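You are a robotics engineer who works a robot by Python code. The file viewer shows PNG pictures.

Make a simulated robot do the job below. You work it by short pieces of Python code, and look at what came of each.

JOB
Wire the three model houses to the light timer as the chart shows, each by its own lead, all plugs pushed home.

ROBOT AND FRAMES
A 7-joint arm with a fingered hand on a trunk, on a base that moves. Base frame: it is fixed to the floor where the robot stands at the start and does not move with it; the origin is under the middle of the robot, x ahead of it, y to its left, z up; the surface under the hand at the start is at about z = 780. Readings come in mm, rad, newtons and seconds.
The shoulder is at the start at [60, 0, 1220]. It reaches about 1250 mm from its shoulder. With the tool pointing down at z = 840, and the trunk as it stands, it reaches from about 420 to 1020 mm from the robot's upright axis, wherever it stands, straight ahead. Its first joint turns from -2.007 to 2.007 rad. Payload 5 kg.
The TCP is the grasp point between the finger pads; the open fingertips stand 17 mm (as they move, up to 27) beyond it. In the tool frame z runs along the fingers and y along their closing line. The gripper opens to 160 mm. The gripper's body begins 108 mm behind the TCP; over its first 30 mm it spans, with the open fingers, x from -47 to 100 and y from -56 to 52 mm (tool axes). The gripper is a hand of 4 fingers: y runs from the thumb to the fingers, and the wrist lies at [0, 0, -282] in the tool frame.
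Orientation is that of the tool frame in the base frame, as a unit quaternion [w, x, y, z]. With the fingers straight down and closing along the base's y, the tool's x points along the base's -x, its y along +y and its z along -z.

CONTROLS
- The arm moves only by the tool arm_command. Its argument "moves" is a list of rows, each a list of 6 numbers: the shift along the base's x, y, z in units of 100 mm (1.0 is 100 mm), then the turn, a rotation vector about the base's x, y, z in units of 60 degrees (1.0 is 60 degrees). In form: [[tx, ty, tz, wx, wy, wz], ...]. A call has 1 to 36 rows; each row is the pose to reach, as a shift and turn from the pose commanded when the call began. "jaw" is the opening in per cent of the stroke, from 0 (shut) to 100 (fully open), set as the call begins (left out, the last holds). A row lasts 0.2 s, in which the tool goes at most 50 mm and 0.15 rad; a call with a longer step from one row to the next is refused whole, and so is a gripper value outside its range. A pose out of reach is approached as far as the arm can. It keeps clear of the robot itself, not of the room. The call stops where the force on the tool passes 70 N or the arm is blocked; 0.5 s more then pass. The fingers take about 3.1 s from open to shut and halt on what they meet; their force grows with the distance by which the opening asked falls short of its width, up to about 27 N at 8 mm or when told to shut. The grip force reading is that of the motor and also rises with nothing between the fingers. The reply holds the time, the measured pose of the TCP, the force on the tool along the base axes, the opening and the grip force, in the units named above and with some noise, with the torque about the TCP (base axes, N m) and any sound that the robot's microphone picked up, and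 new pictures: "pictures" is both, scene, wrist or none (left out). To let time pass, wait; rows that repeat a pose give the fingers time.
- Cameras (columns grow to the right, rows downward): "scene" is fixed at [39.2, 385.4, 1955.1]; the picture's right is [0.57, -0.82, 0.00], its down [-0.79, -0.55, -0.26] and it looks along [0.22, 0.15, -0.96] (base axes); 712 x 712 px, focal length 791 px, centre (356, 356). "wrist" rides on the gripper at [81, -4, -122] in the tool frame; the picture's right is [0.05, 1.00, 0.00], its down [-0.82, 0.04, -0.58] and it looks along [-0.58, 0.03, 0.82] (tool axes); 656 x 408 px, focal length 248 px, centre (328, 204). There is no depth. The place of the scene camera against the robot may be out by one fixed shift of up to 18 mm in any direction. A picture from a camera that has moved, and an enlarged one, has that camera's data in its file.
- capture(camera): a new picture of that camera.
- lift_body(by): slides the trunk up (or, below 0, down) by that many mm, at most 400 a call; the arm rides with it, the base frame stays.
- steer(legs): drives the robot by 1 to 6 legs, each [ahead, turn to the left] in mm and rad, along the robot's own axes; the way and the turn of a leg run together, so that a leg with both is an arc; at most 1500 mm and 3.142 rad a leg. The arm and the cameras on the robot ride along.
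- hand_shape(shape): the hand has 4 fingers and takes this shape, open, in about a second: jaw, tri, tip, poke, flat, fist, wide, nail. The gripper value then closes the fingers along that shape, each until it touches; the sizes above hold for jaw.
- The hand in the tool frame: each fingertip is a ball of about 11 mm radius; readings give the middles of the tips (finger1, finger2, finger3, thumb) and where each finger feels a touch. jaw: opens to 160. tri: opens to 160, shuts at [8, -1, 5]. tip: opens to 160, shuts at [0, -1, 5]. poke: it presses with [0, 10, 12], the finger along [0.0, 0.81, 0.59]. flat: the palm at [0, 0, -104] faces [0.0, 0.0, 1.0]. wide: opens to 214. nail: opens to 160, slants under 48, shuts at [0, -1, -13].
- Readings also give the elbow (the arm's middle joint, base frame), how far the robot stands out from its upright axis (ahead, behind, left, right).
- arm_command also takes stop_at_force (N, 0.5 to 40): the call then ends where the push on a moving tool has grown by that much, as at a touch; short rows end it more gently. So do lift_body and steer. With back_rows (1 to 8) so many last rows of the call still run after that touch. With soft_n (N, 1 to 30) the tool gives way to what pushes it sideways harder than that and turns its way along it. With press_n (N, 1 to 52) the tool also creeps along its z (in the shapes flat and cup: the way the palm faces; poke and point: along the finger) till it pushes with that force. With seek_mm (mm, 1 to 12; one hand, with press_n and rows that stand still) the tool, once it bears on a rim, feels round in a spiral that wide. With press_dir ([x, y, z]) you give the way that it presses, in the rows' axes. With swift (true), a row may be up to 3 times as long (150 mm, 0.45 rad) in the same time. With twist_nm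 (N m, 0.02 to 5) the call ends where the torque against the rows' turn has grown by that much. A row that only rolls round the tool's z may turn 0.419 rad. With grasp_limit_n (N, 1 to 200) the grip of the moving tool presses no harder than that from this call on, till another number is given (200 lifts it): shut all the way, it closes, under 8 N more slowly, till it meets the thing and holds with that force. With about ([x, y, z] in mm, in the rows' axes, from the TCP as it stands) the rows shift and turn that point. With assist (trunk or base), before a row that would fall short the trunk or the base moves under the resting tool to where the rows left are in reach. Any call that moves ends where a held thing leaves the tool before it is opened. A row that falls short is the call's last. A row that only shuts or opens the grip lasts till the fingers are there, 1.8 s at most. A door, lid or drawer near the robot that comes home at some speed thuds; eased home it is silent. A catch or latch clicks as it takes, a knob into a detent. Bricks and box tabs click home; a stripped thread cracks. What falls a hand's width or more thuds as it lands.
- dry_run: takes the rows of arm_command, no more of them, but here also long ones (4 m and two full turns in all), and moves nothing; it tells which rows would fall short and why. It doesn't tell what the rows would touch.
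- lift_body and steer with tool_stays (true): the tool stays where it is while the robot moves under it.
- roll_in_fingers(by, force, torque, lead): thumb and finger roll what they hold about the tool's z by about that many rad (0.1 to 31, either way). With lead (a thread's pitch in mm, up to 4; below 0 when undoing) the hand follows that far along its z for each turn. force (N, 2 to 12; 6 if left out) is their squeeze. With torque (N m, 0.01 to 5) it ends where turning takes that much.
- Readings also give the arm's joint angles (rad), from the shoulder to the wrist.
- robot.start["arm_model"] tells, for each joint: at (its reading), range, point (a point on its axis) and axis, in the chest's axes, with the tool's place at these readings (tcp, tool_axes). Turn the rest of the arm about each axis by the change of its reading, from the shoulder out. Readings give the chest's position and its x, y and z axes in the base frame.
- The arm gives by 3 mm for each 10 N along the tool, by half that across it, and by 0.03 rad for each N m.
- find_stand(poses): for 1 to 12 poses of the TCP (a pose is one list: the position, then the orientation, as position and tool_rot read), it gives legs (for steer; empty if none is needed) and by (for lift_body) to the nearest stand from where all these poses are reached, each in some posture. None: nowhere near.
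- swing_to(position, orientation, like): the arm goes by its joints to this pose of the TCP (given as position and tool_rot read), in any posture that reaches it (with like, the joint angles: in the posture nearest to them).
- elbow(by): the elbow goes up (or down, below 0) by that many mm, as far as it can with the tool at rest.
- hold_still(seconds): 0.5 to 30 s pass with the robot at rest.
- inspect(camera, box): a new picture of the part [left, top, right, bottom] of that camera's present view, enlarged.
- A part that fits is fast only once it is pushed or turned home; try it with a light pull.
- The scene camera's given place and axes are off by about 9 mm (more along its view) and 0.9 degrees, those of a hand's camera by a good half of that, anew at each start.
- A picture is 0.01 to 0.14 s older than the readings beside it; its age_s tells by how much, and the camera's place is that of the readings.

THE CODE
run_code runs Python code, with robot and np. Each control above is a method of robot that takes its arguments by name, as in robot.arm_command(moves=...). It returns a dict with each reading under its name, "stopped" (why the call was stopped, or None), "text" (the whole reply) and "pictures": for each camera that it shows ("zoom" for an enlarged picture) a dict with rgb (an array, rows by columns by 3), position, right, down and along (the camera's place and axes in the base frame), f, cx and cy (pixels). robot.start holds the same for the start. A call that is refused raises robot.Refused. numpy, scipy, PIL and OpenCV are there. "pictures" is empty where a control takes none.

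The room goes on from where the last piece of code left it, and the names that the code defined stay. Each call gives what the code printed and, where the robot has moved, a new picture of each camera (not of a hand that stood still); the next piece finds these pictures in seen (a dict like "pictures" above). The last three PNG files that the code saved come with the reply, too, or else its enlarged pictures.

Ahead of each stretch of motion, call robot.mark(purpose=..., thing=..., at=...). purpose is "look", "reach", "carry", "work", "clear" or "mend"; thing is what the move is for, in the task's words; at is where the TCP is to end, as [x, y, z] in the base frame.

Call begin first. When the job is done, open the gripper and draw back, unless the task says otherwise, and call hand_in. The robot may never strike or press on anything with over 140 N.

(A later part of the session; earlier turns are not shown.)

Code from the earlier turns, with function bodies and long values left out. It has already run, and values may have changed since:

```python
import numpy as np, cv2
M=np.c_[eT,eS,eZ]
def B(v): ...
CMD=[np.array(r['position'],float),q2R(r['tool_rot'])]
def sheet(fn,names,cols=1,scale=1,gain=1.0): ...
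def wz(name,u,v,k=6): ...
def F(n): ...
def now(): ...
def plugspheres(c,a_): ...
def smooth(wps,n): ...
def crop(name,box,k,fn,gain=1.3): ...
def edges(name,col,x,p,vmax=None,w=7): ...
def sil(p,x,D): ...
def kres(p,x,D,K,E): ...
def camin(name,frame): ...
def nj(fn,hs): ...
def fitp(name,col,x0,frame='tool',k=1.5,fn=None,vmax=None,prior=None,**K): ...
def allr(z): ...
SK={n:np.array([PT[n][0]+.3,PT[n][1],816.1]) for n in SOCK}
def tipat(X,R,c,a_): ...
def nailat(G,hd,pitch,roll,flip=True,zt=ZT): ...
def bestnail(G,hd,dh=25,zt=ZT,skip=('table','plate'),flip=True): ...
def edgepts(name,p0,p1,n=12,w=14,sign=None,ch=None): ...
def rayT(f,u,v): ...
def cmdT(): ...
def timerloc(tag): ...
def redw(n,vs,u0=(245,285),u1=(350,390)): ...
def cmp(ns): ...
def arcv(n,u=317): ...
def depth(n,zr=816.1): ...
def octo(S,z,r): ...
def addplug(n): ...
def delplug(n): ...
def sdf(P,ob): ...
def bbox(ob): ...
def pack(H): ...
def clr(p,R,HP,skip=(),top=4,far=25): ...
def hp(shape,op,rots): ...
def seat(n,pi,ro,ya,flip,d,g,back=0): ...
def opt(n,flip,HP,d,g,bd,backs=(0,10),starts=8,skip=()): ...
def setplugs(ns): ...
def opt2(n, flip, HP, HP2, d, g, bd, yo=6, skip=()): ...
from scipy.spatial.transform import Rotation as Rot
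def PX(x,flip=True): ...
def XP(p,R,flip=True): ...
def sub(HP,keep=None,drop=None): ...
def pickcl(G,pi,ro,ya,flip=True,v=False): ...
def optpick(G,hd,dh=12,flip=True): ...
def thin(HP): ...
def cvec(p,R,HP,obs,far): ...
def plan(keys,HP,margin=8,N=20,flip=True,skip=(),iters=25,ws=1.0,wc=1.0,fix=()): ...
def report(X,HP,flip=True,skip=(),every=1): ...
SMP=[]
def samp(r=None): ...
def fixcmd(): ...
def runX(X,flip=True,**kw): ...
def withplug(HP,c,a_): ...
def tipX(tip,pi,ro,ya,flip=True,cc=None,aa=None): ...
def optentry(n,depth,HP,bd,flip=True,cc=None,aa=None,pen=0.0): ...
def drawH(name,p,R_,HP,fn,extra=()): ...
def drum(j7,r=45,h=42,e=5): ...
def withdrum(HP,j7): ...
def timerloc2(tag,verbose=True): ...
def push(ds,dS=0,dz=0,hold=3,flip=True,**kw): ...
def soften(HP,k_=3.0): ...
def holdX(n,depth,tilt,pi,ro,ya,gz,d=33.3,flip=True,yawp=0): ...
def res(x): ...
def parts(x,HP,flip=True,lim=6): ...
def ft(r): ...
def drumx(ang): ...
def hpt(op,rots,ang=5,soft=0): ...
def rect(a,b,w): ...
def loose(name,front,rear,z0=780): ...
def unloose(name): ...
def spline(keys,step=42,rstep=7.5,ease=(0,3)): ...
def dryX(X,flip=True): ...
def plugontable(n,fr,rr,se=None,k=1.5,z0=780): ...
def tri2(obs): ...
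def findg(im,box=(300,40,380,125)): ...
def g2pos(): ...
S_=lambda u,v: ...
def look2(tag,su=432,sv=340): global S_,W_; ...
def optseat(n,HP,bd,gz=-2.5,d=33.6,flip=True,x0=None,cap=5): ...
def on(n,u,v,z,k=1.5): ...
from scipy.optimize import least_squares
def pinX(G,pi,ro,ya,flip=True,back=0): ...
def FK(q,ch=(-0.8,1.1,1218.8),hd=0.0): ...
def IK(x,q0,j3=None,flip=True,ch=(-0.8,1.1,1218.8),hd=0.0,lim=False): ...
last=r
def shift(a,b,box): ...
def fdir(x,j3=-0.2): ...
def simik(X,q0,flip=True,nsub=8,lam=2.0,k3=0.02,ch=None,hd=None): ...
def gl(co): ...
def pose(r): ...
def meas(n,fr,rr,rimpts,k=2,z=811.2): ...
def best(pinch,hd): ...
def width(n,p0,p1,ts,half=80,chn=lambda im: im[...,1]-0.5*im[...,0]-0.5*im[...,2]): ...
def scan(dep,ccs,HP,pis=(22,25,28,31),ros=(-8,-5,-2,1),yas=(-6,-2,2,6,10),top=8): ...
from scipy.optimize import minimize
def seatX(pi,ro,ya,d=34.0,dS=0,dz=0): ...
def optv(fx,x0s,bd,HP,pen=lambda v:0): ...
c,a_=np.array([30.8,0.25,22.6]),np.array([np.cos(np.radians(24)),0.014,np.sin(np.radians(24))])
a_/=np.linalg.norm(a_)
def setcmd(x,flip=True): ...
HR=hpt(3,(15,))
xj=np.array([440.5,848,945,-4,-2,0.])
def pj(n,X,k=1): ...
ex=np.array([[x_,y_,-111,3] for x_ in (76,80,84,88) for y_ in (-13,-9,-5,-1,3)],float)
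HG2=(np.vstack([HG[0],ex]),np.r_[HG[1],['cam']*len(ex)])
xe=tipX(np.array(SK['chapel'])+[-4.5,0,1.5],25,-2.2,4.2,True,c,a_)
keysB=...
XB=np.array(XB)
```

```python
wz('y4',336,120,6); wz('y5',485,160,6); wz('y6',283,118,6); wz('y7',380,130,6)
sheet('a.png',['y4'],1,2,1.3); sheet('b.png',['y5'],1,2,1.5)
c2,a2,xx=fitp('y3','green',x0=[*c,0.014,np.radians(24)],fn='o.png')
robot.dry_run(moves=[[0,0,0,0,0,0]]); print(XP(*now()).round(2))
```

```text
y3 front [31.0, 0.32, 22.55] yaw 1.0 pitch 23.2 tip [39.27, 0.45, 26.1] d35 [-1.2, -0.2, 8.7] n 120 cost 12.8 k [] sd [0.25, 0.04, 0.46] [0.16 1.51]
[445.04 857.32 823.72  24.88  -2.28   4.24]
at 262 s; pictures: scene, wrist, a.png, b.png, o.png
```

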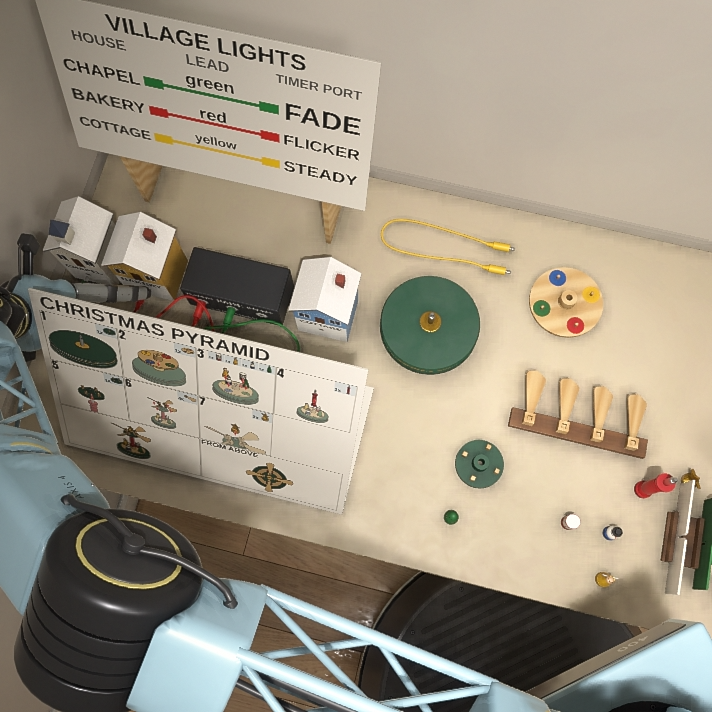

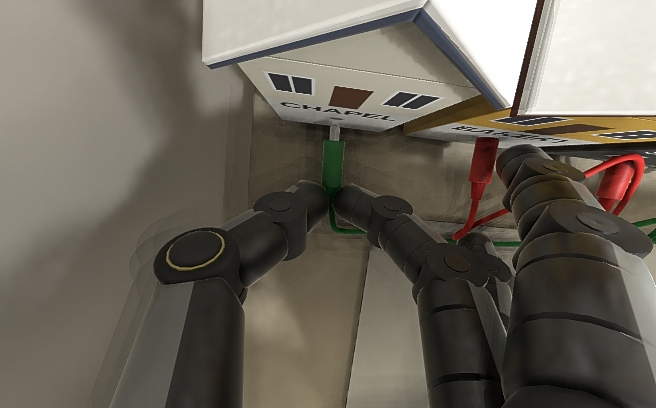

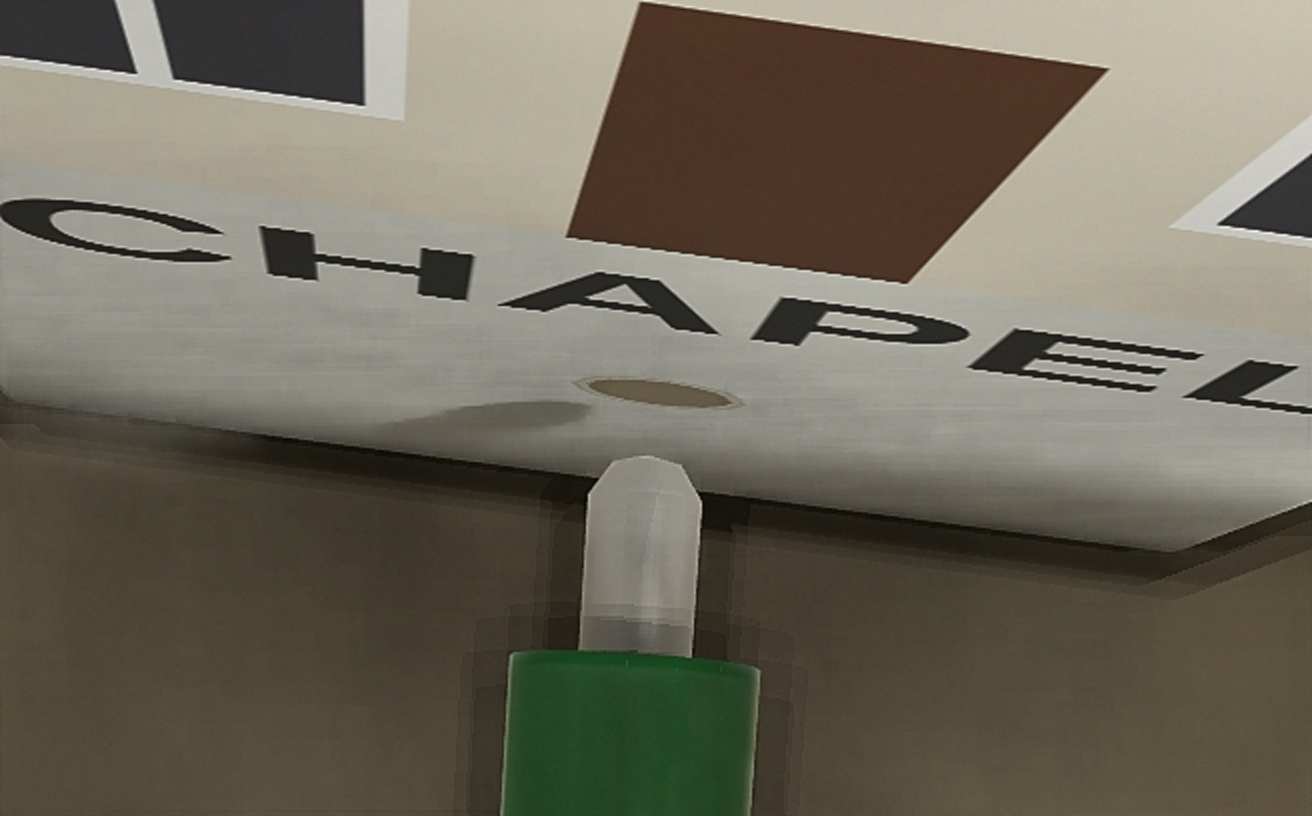

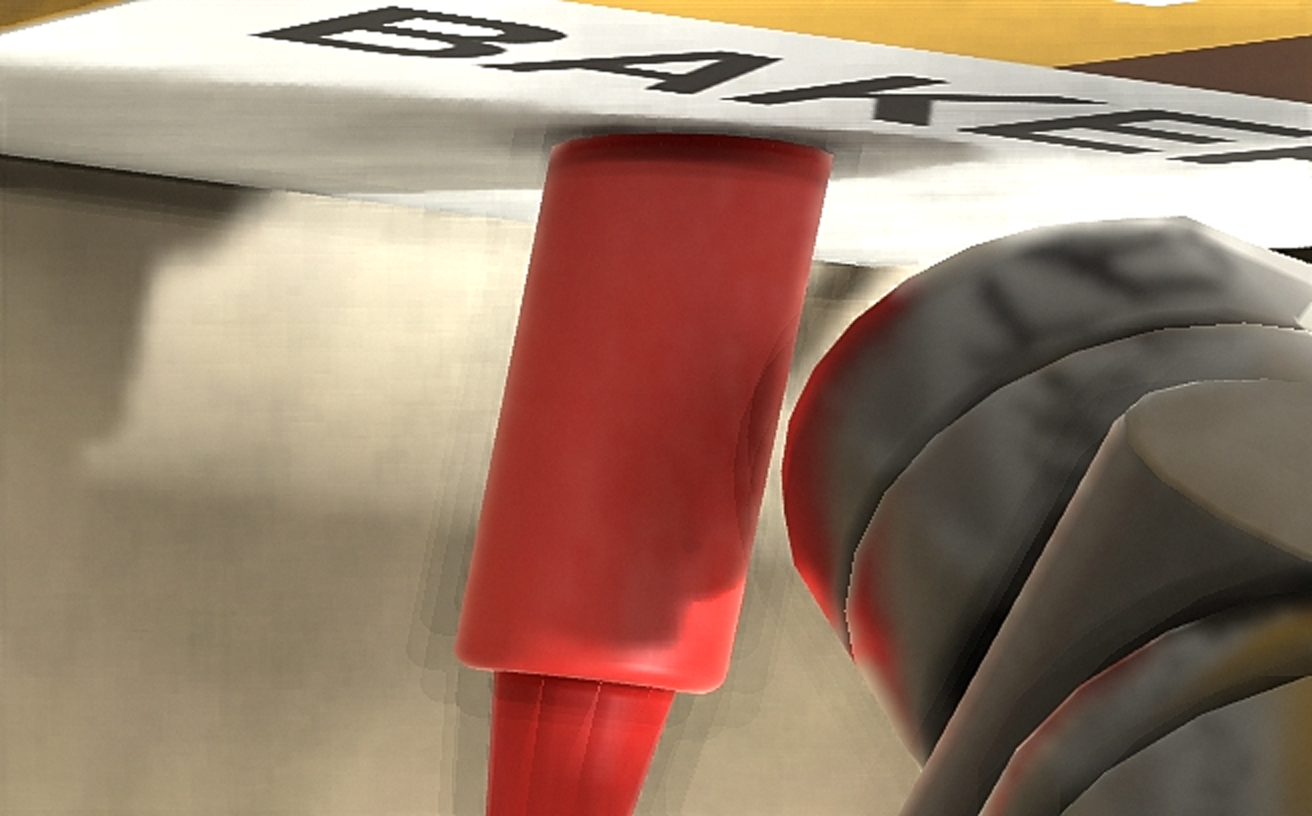

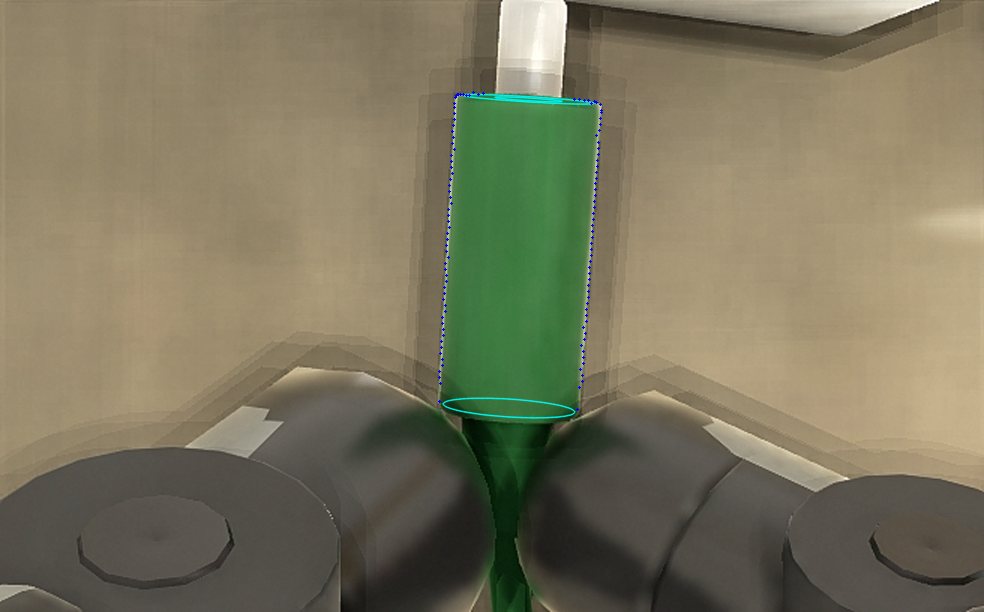

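```python
obs=[('y4',(659,393),SK['chapel'],1.0),('y2',(188,357),(494.7,894.76,780),0.5),('y4',(1182,552),(494.7,825.76,780),0.5),
     ('y5',(692,153),(494.8-0.3,770.1,816.1),0.6),('y5',(590,673),(494.8-25.7,770.1,816.1),0.3)]
pn,Rn=now()
def pnp(obs,k=2,wrot=1/0.25,wz_=0.0):
    def res(v):
        dR=Rot.from_rotvec(np.radians(v[3:])).as_matrix(); out=[]
        for n,uv,X,w in obs:
            o,d=rayT(F(n),uv[0]/k,uv[1]/k); o2=pn+v[:3]+dR@(o-pn); d2=dR@d
            e=np.array(X)-o2; e=e-d2*(e@d2); out+=list(e*w/0.2)
        return np.r_[out,v[3:]*wrot,v[2]*wz_]
    s_=least_squares(res,np.zeros(6)); sd=np.sqrt(np.diag(np.linalg.inv(s_.jac.T@s_.jac)))
    print('d',s_.x.round(2),'sd',sd.round(2),'cost',s_.cost.round(2),'tcp',(pn+s_.x[:3]).round(2)); return s_.x
for ob_ in (obs,obs[:3],[obs[0]]+obs[3:]):
    v=pnp(ob_)
    dR=Rot.from_rotvec(np.radians(v[3:])).as_matrix()
    for tip in ((38.65,0.35,26.94),(39.27,0.45,26.1)):
        print('   tip-socket',(pn+v[:3]+dR@Rn@np.array(tip)-SK['chapel']).round(2))
print(cmdT())
# ring width
oa,da=rayT(F('y4'),574/2,382/2); ob2,db=rayT(F('y4'),745/2,405/2); o,d=rayT(F('y4'),659/2,393/2); L_=np.linalg.norm(np.array(SK['chapel'])-o); print(L_,L_*np.linalg.norm(da-db))
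```

```text
d [-0.26  0.51 -0.49  0.12  0.12 -0.1 ] sd [0.19 0.24 0.65 0.22 0.23 0.16] cost 2.1 tcp [444.78 857.83 823.23]
   tip-socket [-3.59  0.26 -1.13]
   tip-socket [-3.37  0.22 -0.1 ]
d [-0.24  0.45 -0.44  0.12  0.15 -0.03] sd [0.28 0.29 1.49 0.22 0.23 0.22] cost 1.56 tcp [444.81 857.77 823.29]
   tip-socket [-3.57  0.27 -1.09]
   tip-socket [-3.36  0.22 -0.06]
d [-0.11  0.45 -0.91  0.02 -0.02 -0.16] sd [0.22 0.27 0.8  0.25 0.25 0.17] cost 0.71 tcp [444.93 857.77 822.81]
   tip-socket [-3.42  0.15 -1.44]
   tip-socket [-3.2   0.1  -0.41]
[443.64 857.5  824.89]
147.2306025279709 8.101502716119725
at 262 s; pictures: none, as the robot has not moved
```

```python
setcmd([444.8,857.8,823.1,24.95,-2.2,4.2]); SMP.clear()
c=np.array([30.9,0.3,22.6]); a_=np.array([np.cos(np.radians(24)),0.016,np.sin(np.radians(24))]); a_/=np.linalg.norm(a_)
def chX(dep):
    pi=np.interp(dep,[-3.5,0,4,9],[25,25.6,26.5,28]); ro=np.interp(dep,[-3.5,0,4,9],[-2.2,-1.3,-0.2,1.2]); ya=np.interp(dep,[-3.5,0,4,9],[4.2,2.8,1.0,-1.0])
    xa=tipX(np.array(SK['chapel'])+[dep,0,0],pi,ro,ya,True,c,a_)
    R_=PX(xa)[1]; gq=c-34.8*a_
    xb=np.r_[np.array(SK['chapel'])+[dep-9.1-34.8,0,0]-R_@gq,pi,ro,ya]
    w=np.clip((dep-1)/5,0,1); return xa*(1-w)+xb*w
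print(c-34.8*a_)
for dep in (-3.5,-1.5,0,2,4,6,9,11.5): x=chX(dep); print(dep,x.round(1),parts(x,HR,True,5))
robot.mark(purpose='work',thing='push the green plug home in the CHAPEL socket',at=[float(v) for v in B(chX(9)[:3])])
r=runX([chX(d_) for d_ in (-2.5,-1,0.5,2,3,3,3)],stop_at_force=7); 
wz('y8',336,128,6); sheet('a.png',['y8'],1,2,1.3)
```

```text
[-0.89 -0.26  8.45]
-3.5 [444.5 857.6 823.3  25.   -2.2   4.2] [(3.54, 'f1', 'bak'), (3.73, 'th', 'wall'), (4.42, 'palm', 'placard'), (4.54, 'f1', 'p_bakery')]
-1.5 [446.5 858.1 823.1  25.3  -1.7   3.4] [(2.99, 'f1', 'bak'), (3.23, 'th', 'wall'), (3.64, 'f1', 'p_bakery')]
0 [447.9 858.6 822.9  25.6  -1.3   2.8] [(2.59, 'f1', 'bak'), (2.85, 'th', 'wall'), (2.96, 'f1', 'p_bakery')]
2 [449.9 859.4 822.8  26.1  -0.8   1.9] [(2.1, 'th', 'wall'), (2.19, 'f1', 'p_bakery'), (2.24, 'f1', 'bak')]
4 [451.8 859.9 823.3  26.5  -0.2   1. ] [(1.62, 'th', 'wall'), (1.9, 'f1', 'bak'), (1.98, 'f1', 'p_bakery')]
6 [453.7 859.9 824.   27.1   0.4   0.2] [(1.45, 'f1', 'bak'), (1.75, 'th', 'wall'), (2.26, 'f1', 'p_bakery')]
9 [456.6 859.9 824.   28.    1.2  -1. ] [(0.81, 'f1', 'bak'), (1.72, 'f1', 'p_bakery'), (1.99, 'th', 'wall')]
11.5 [459.1 859.9 824.   28.    1.2  -1. ] [(-1.69, 'f1', 'bak'), (1.72, 'f1', 'p_bakery'), (1.99, 'th', 'wall'), (4.87, 'link6', 'placard')]
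t 263.9 TS [449.21 858.54 821.9 ] F [-1.25 -0.49 -0.4 ] tq [-0.02, 0.02, 0.0] open 0.0 ff 5.1 stop None
    {'mean force': [-0.98, -0.8, -0.15], 'fingertips': [[30.0, 97.2, 4.1], [0.2, 11.3, 7.1], [-30.0, 97.5, 3.9], [-0.3, -13.7, 4.2]], 'touch': [None, [0.9, 3.1, 7.3], None, [-0.3, -2.7, 7.0]], 'joint angles': [-0.845, 1.328, -0.607, 1.028, 0.208, 0.75, 2.777], 'elbow': [-96.8, 529.9, 1307.1], "joints allow a turn about the tool's z of": [0.524, -6.283]}
at 264 s; pictures: scene, wrist, a.png
```

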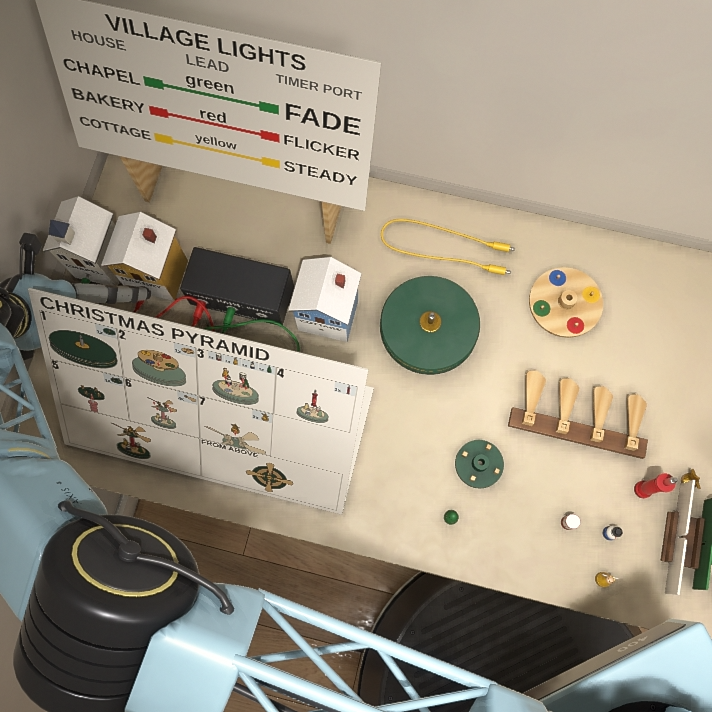

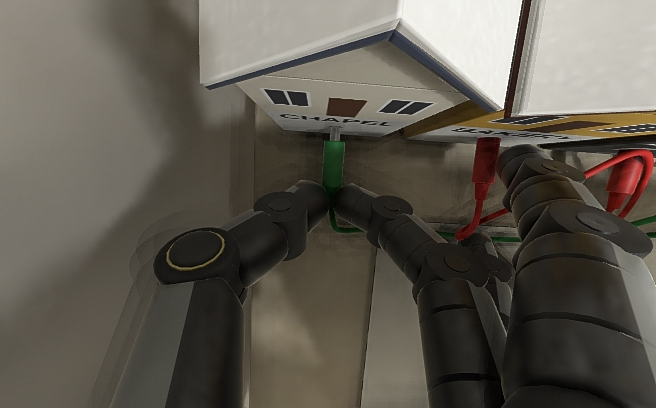

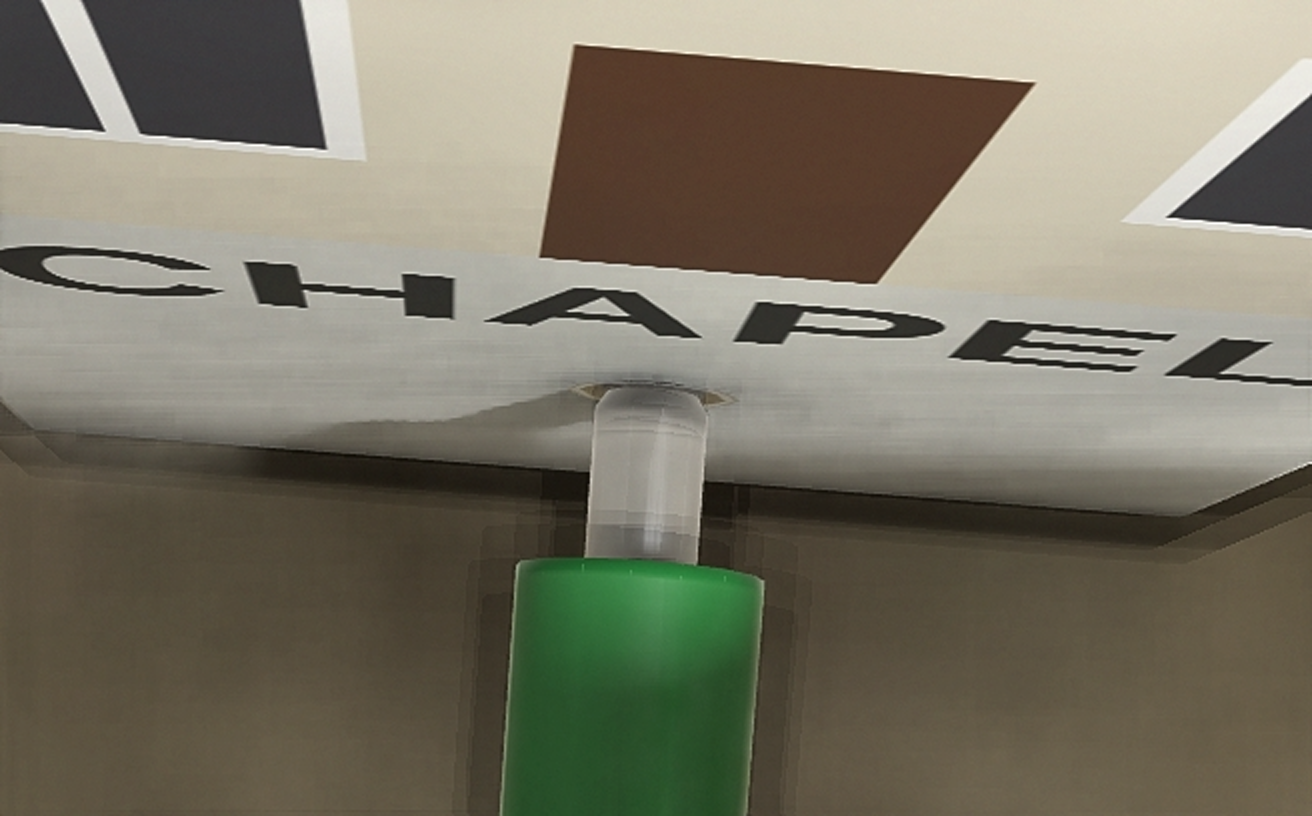

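```python
r=runX([chX(d_) for d_ in (4.5,6,7.2,8,8,8)],stop_at_force=12); 
wz('y9',334,155,3.6); sheet('a.png',['y9'],1,2,1.3)
```

```text
t 265.4 TS [452.27 859.84 825.5 ] F [-4.52 -0.64 -0.4 ] tq [0.01, 0.05, 0.0] open 0.0 ff 12.5 stop None
    {'mean force': [-4.17, -1.6, 0.21], 'fingertips': [[29.7, 95.0, 4.0], [-0.5, 11.7, 6.0], [-30.1, 95.0, 3.6], [-0.3, -13.7, 4.2]], 'touch': [None, [1.1, 3.0, 8.0], None, [-0.5, -3.4, 7.2]], 'joint angles': [-0.864, 1.332, -0.634, 1.042, 0.213, 0.728, 2.829], 'elbow': [-104.7, 526.3, 1304.9], "joints allow a turn about the tool's z of": [0.349, -6.283]}
at 265 s; pictures: scene, wrist, a.png
```

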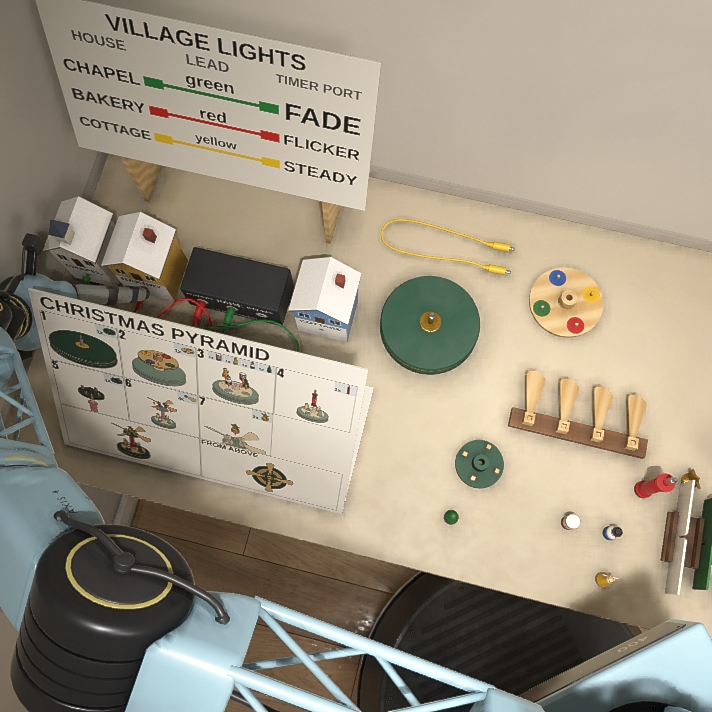

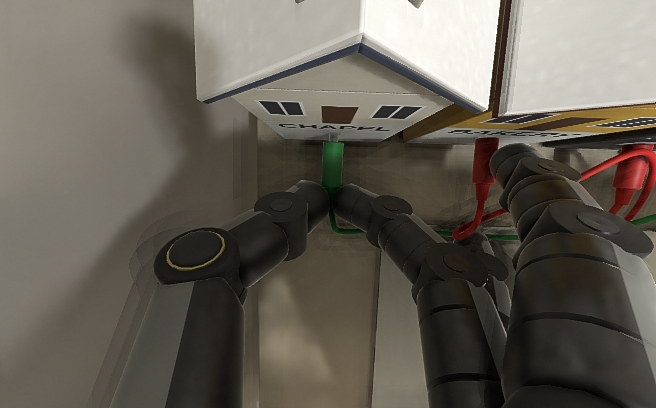

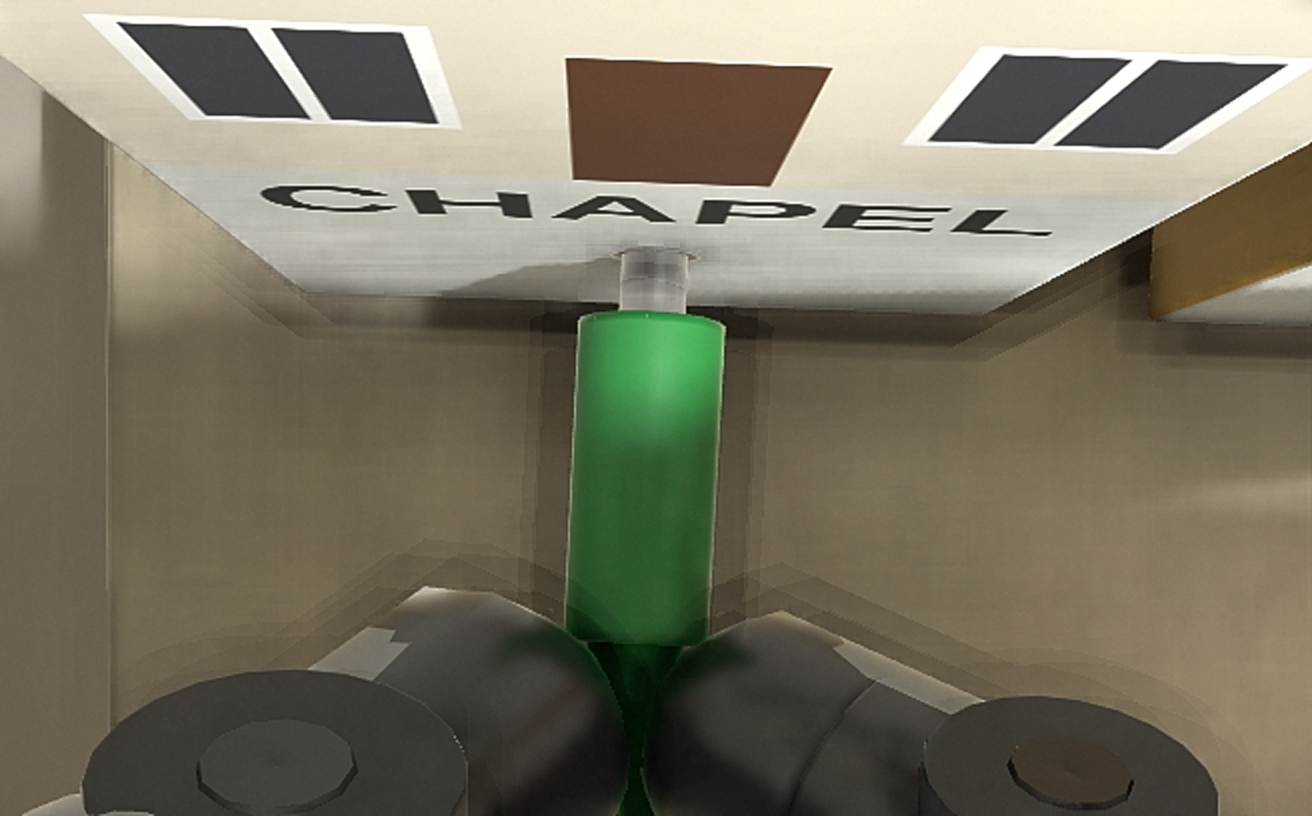

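```python
dv=np.array([0,-0.4,0,0,0,0])
r=runX([chX(d_)+dv for d_ in (9.5,11,12.3,13.3,13.3,13.3)],stop_at_force=14); print(r['text'][:400])
wz('y9',334,155,3.6); sheet('a.png',['y9'],1,2,1.3)
```

```text
t 266.9 TS [455.3 858.8 825.7] F [-11.28   0.42   0.4 ] tq [-0.02, 0.09, 0.0] open 0.0 ff 11.8 stop None
    {'mean force': [-9.75, -3.76, 0.16], 'fingertips': [[30.0, 94.7, 3.7], [-0.5, 11.7, 6.0], [-29.1, 95.2, 4.4], [-0.3, -13.7, 4.2]], 'touch': [None, [0.1, 2.9, 8.0], None, [0.0, -2.4, 6.9]], 'joint angles': [-0.862, 1.335, -0.639, 1.038, 0.215, 0.728, 2.836], 'elbow': [-104.5, 527.9, 1304.8], "joints allow a turn about the tool's z of": [0.349, -6.283]}
time: 266.9
position: [121.5, 964.4, 825.7]
tool_rot: [-0.052, 0.956, 0.166, 0.237]
wrist_force: [-10.7, -3.6, 0.4]
mean force: [-9.75, -3.76, 0.16]
torque: [-0.05, 0.08, 0.0]
opening: 0.0
finger_force: 11.8
shape: tip
fingertips: [[30.0, 94.7, 3.7], [-0.5, 11.7, 6.0], [-29.1, 95.2, 4.4], [-0.3, -13.7, 4.2]]
touch: [-, [0.1, 2.9, 8.0], -, [0.0, -2.4, 6.9]]
joint angles: [-0.862, 1.335, -0.639, 1.0
at 267 s; pictures: scene, wrist, a.png
```

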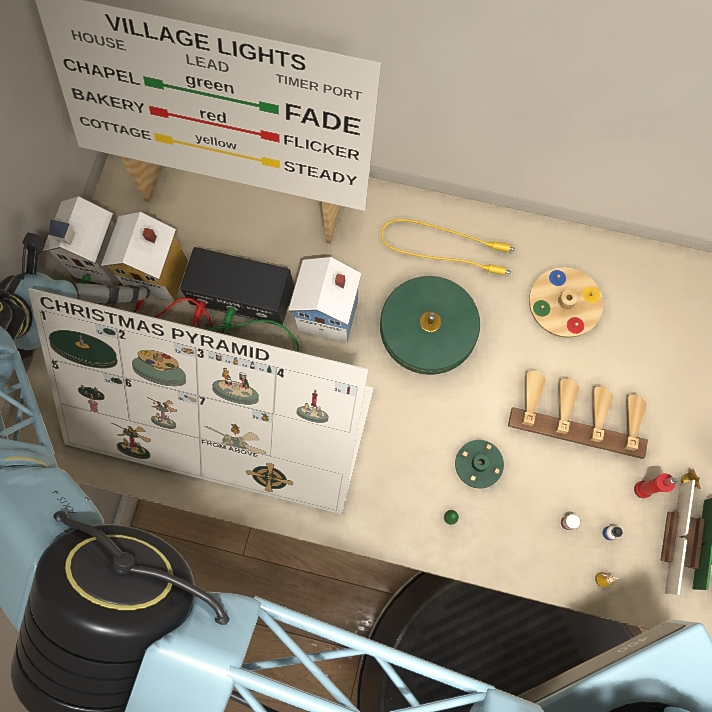

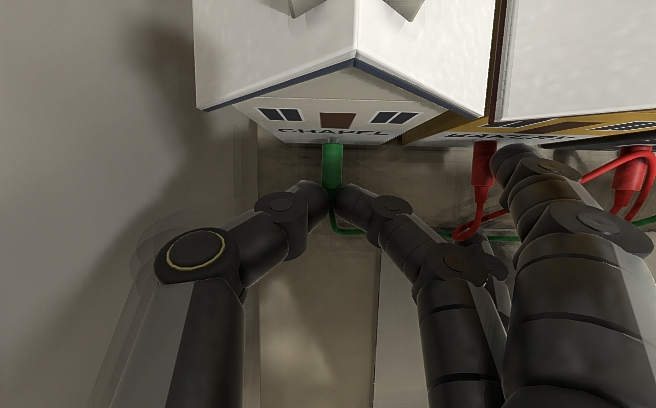

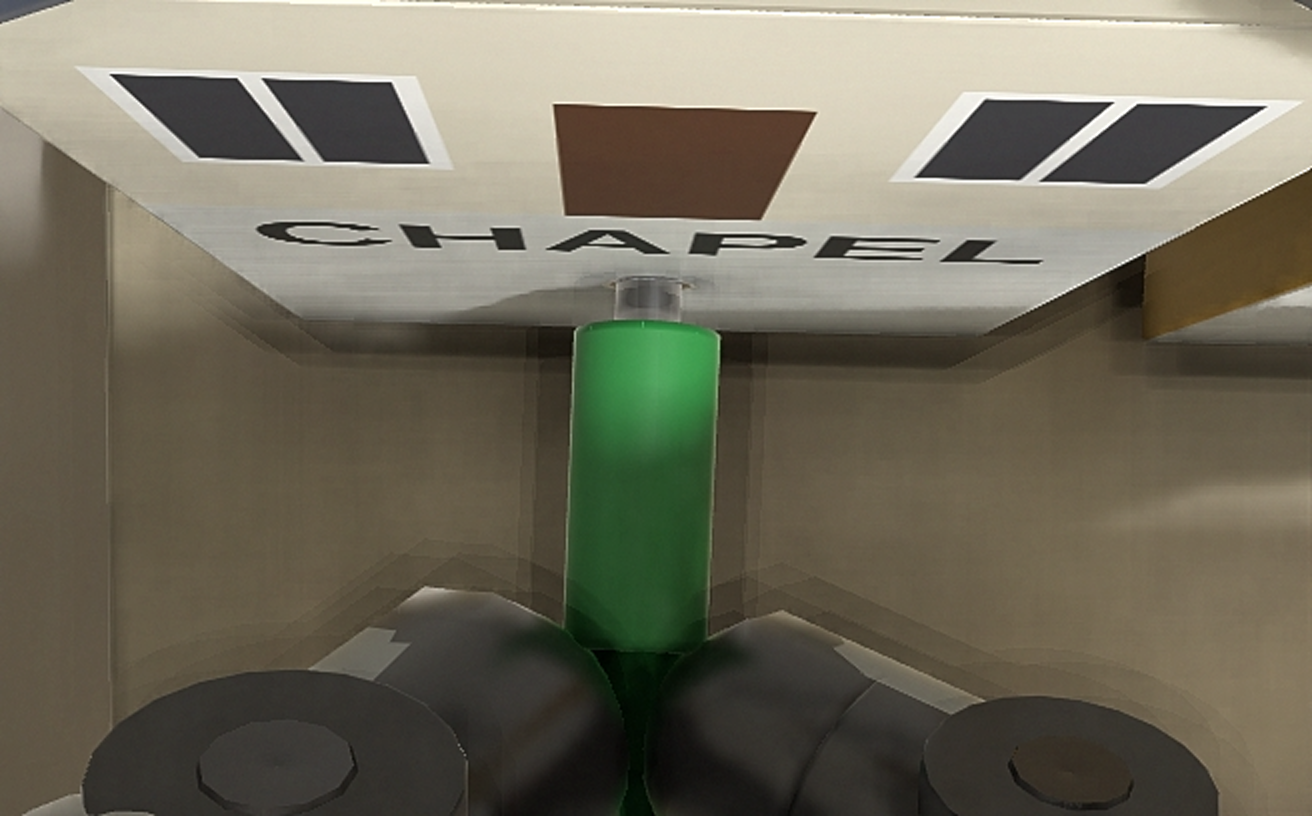

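```python
dv2=np.array([0,-0.4,0,0,0,-0.6])
r=runX([chX(14.3)+(dv+dv2)/2]+[chX(d_)+dv2 for d_ in (15.2,15.8,15.8,15.8)],stop_at_force=8); ft(r) if 'mean force' in r else None
wz('y9',334,155,3.6); sheet('a.png',['y9'],1,2,1.3)
```

```text
t 268.1 TS [458.9  858.72 824.2 ] F [-9.61 -0.53 -0.2 ] tq [-0.01, 0.08, 0.01] open 0.0 ff 11.6 stop None
    {'mean force': [-8.13, -3.06, -0.03], 'fingertips': [[30.0, 94.7, 3.7], [-0.5, 11.3, 7.0], [-29.1, 95.2, 4.4], [-0.3, -13.7, 4.2]], 'touch': [None, [-0.3, 3.4, 7.7], None, [0.6, -2.4, 7.0]], 'joint angles': [-0.855, 1.339, -0.639, 1.026, 0.216, 0.738, 2.838], 'elbow': [-101.3, 530.2, 1303.0], "joints allow a turn about the tool's z of": [0.349, -6.283], 'heard': 'snap'}
F [-8.69  0.02 -0.03] tq [-0.01  0.08  0.01] heard snap ff 11.6 touch [None, [-0.3, 3.4, 7.7], None, [0.6, -2.4, 7.0]]
at 268 s; pictures: scene, wrist, a.png
```

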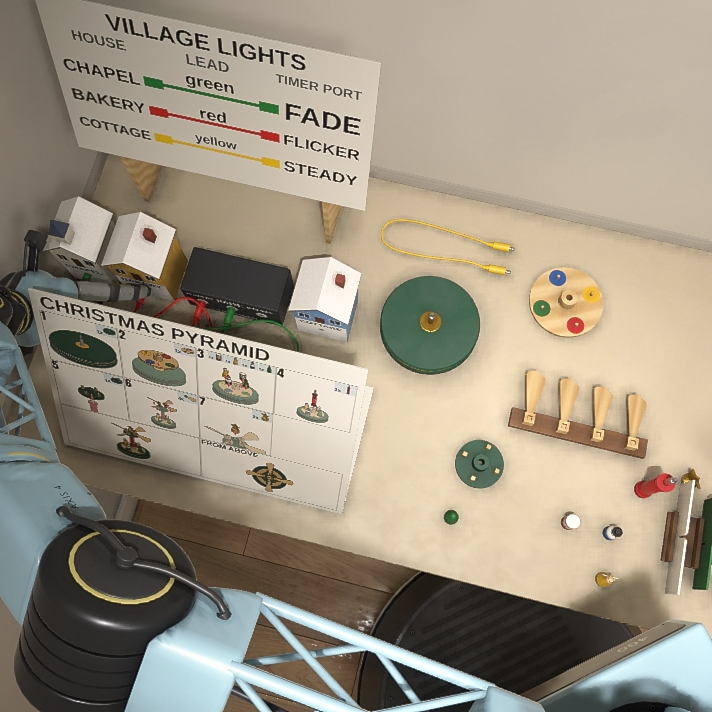

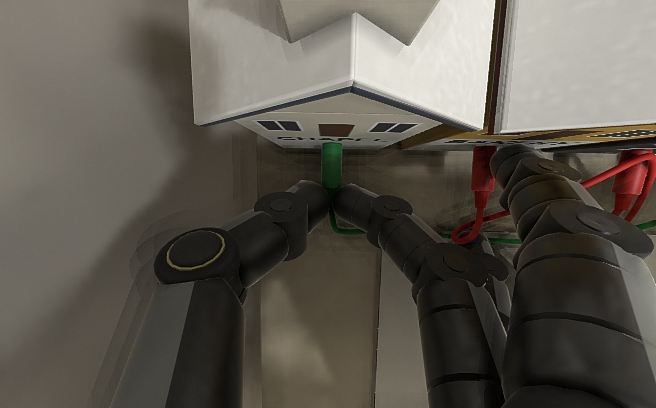

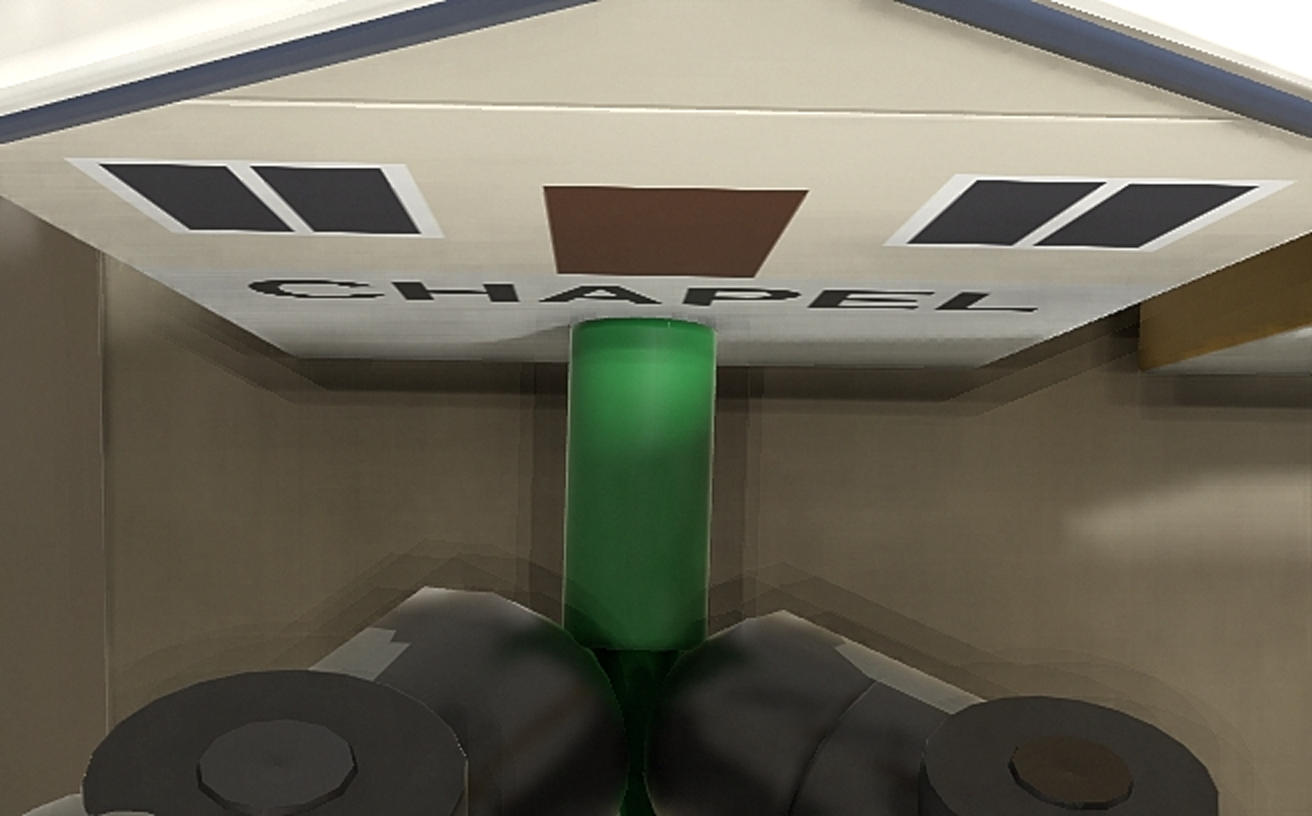

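```python
xq=chX(15.8)+dv2
r=runX([xq-[d_,0,0,0,0,0] for d_ in (3,6,8,9,9,9)],stop_at_force=14); ft(r)
wz('z1',334,155,3.6); sheet('a.png',['z1'],1,1.5,1.3)
setplugs(['flicker','bakery','fade','chapel'])
HO=hpt(9,(0,)); HO=(np.vstack([HO[0],ex]),np.r_[HO[1],['cam']*len(ex)])
x0=XP(cmdT(),M.T@CMD[1]); print(x0.round(1),parts(x0,HO,True,6))
rows=[];v=np.array([455,859.5,835,1,-1.])
for pi,zt in ((27,832),(25,840),(22,848),(19,855),(16,862),(12,872),(8,882),(3,897),(-1,915)):
    fx=lambda v:np.array([v[0],v[1],v[2],pi,v[3],v[4]])
    v0=np.r_[v[:2],zt,v[3:]]
    s_=minimize(lambda w:-min(clr(*PX(fx(w)),HO)[0][0],9)+0.01*(w[2]-zt)**2+0.02*(w[4]-v[4])**2+0.02*(w[3]-v[3])**2+0.003*(w[0]-v[0])**2+0.003*(w[1]-v[1])**2,v0,method='Nelder-Mead',options=dict(initial_simplex=v0+np.vstack([np.zeros(5),np.diag([2,2,3,1.5,2])]),xatol=0.05,fatol=0.01,maxfev=500))
    v=s_.x; rows.append(fx(v)); print(fx(v).round(1),parts(fx(v),HO,True,7))
```

```text
t 269.8 TS [458.6  858.19 824.8 ] F [ 5.31 -0.09 -0.4 ] tq [-0.0, -0.03, -0.02] open 0.0 ff 12.3 stop None
    {'mean force': [3.85, 2.03, -0.46], 'fingertips': [[30.0, 94.7, 3.7], [-0.5, 11.3, 7.0], [-29.8, 94.1, 4.6], [-0.3, -13.7, 4.2]], 'touch': [None, [-0.5, 3.0, 7.2], None, [0.4, -2.4, 6.7]], 'joint angles': [-0.864, 1.339, -0.644, 1.037, 0.215, 0.731, 2.845], 'elbow': [-104.8, 527.5, 1303.4], "joints allow a turn about the tool's z of": [0.349, -6.283]}
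F [ 4.32  0.53 -0.46] tq [-0.   -0.03 -0.02] heard None ff 12.3 touch [None, [-0.5, 3.0, 7.2], None, [0.4, -2.4, 6.7]]
[454.4 859.5 824.   28.    1.2  -1.6] [(-7.87, 'f3', 'rib2'), (0.23, 'f2', 's_chapel'), (0.94, 'th', 'wall'), (2.27, 'th', 's_chapel'), (3.74, 'f2', 'p_chapel'), (4.78, 'th', 'p_chapel')]
[458.7 853.9 839.7  27.   -1.7   0.2] [(4.71, 'f1', 'bak'), (4.71, 'f3', 'rib2'), (4.73, 'palm', 'placard'), (4.84, 'th', 'wall'), (6.58, 'th', 'p_chapel')]
[460.8 851.4 843.   25.   -2.   -1.3] [(5.42, 'f1', 'bak'), (5.42, 'f3', 'rib2'), (5.45, 'f1', 'bakroof'), (5.45, 'palm', 'placard'), (6.48, 'th', 'wall')]
[460.6 852.  847.8  22.   -0.9  -2.2] [(5.3, 'f1', 'bakroof'), (5.3, 'f3', 'rib2'), (5.33, 'palm', 'placard'), (5.44, 'cam', 'spire4'), (6.21, 'flange', 'placard'), (6.43, 'f1', 'bak'), (6.58, 'th', 'wall')]
[461.1 853.1 853.9  19.   -0.1  -3.7] [(5.21, 'cam', 'spire4'), (5.21, 'f1', 'bakroof'), (5.21, 'palm', 'placard'), (5.24, 'f3', 'rib2'), (5.86, 'flange', 'placard'), (5.99, 'th', 'wall')]
[461.3 854.6 860.5  16.    0.9  -4.8] [(5.15, 'f1', 'bakroof'), (5.15, 'palm', 'placard'), (5.16, 'f3', 'rib2'), (5.34, 'th', 'wall'), (6.39, 'flange', 'placard')]
[464.5 852.  872.2  12.    3.   -7.4] [(5.95, 'f1', 'bakroof'), (5.95, 'f3', 'rib2'), (5.95, 'palm', 'placard')]
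[467.5 852.6 882.1   8.    2.5 -10.3] []
[466.6 852.2 899.1   3.    2.2  -7.2] []
[466.6 852.2 915.   -1.    2.2  -7.2] []
at 270 s; pictures: scene, wrist, a.png
```

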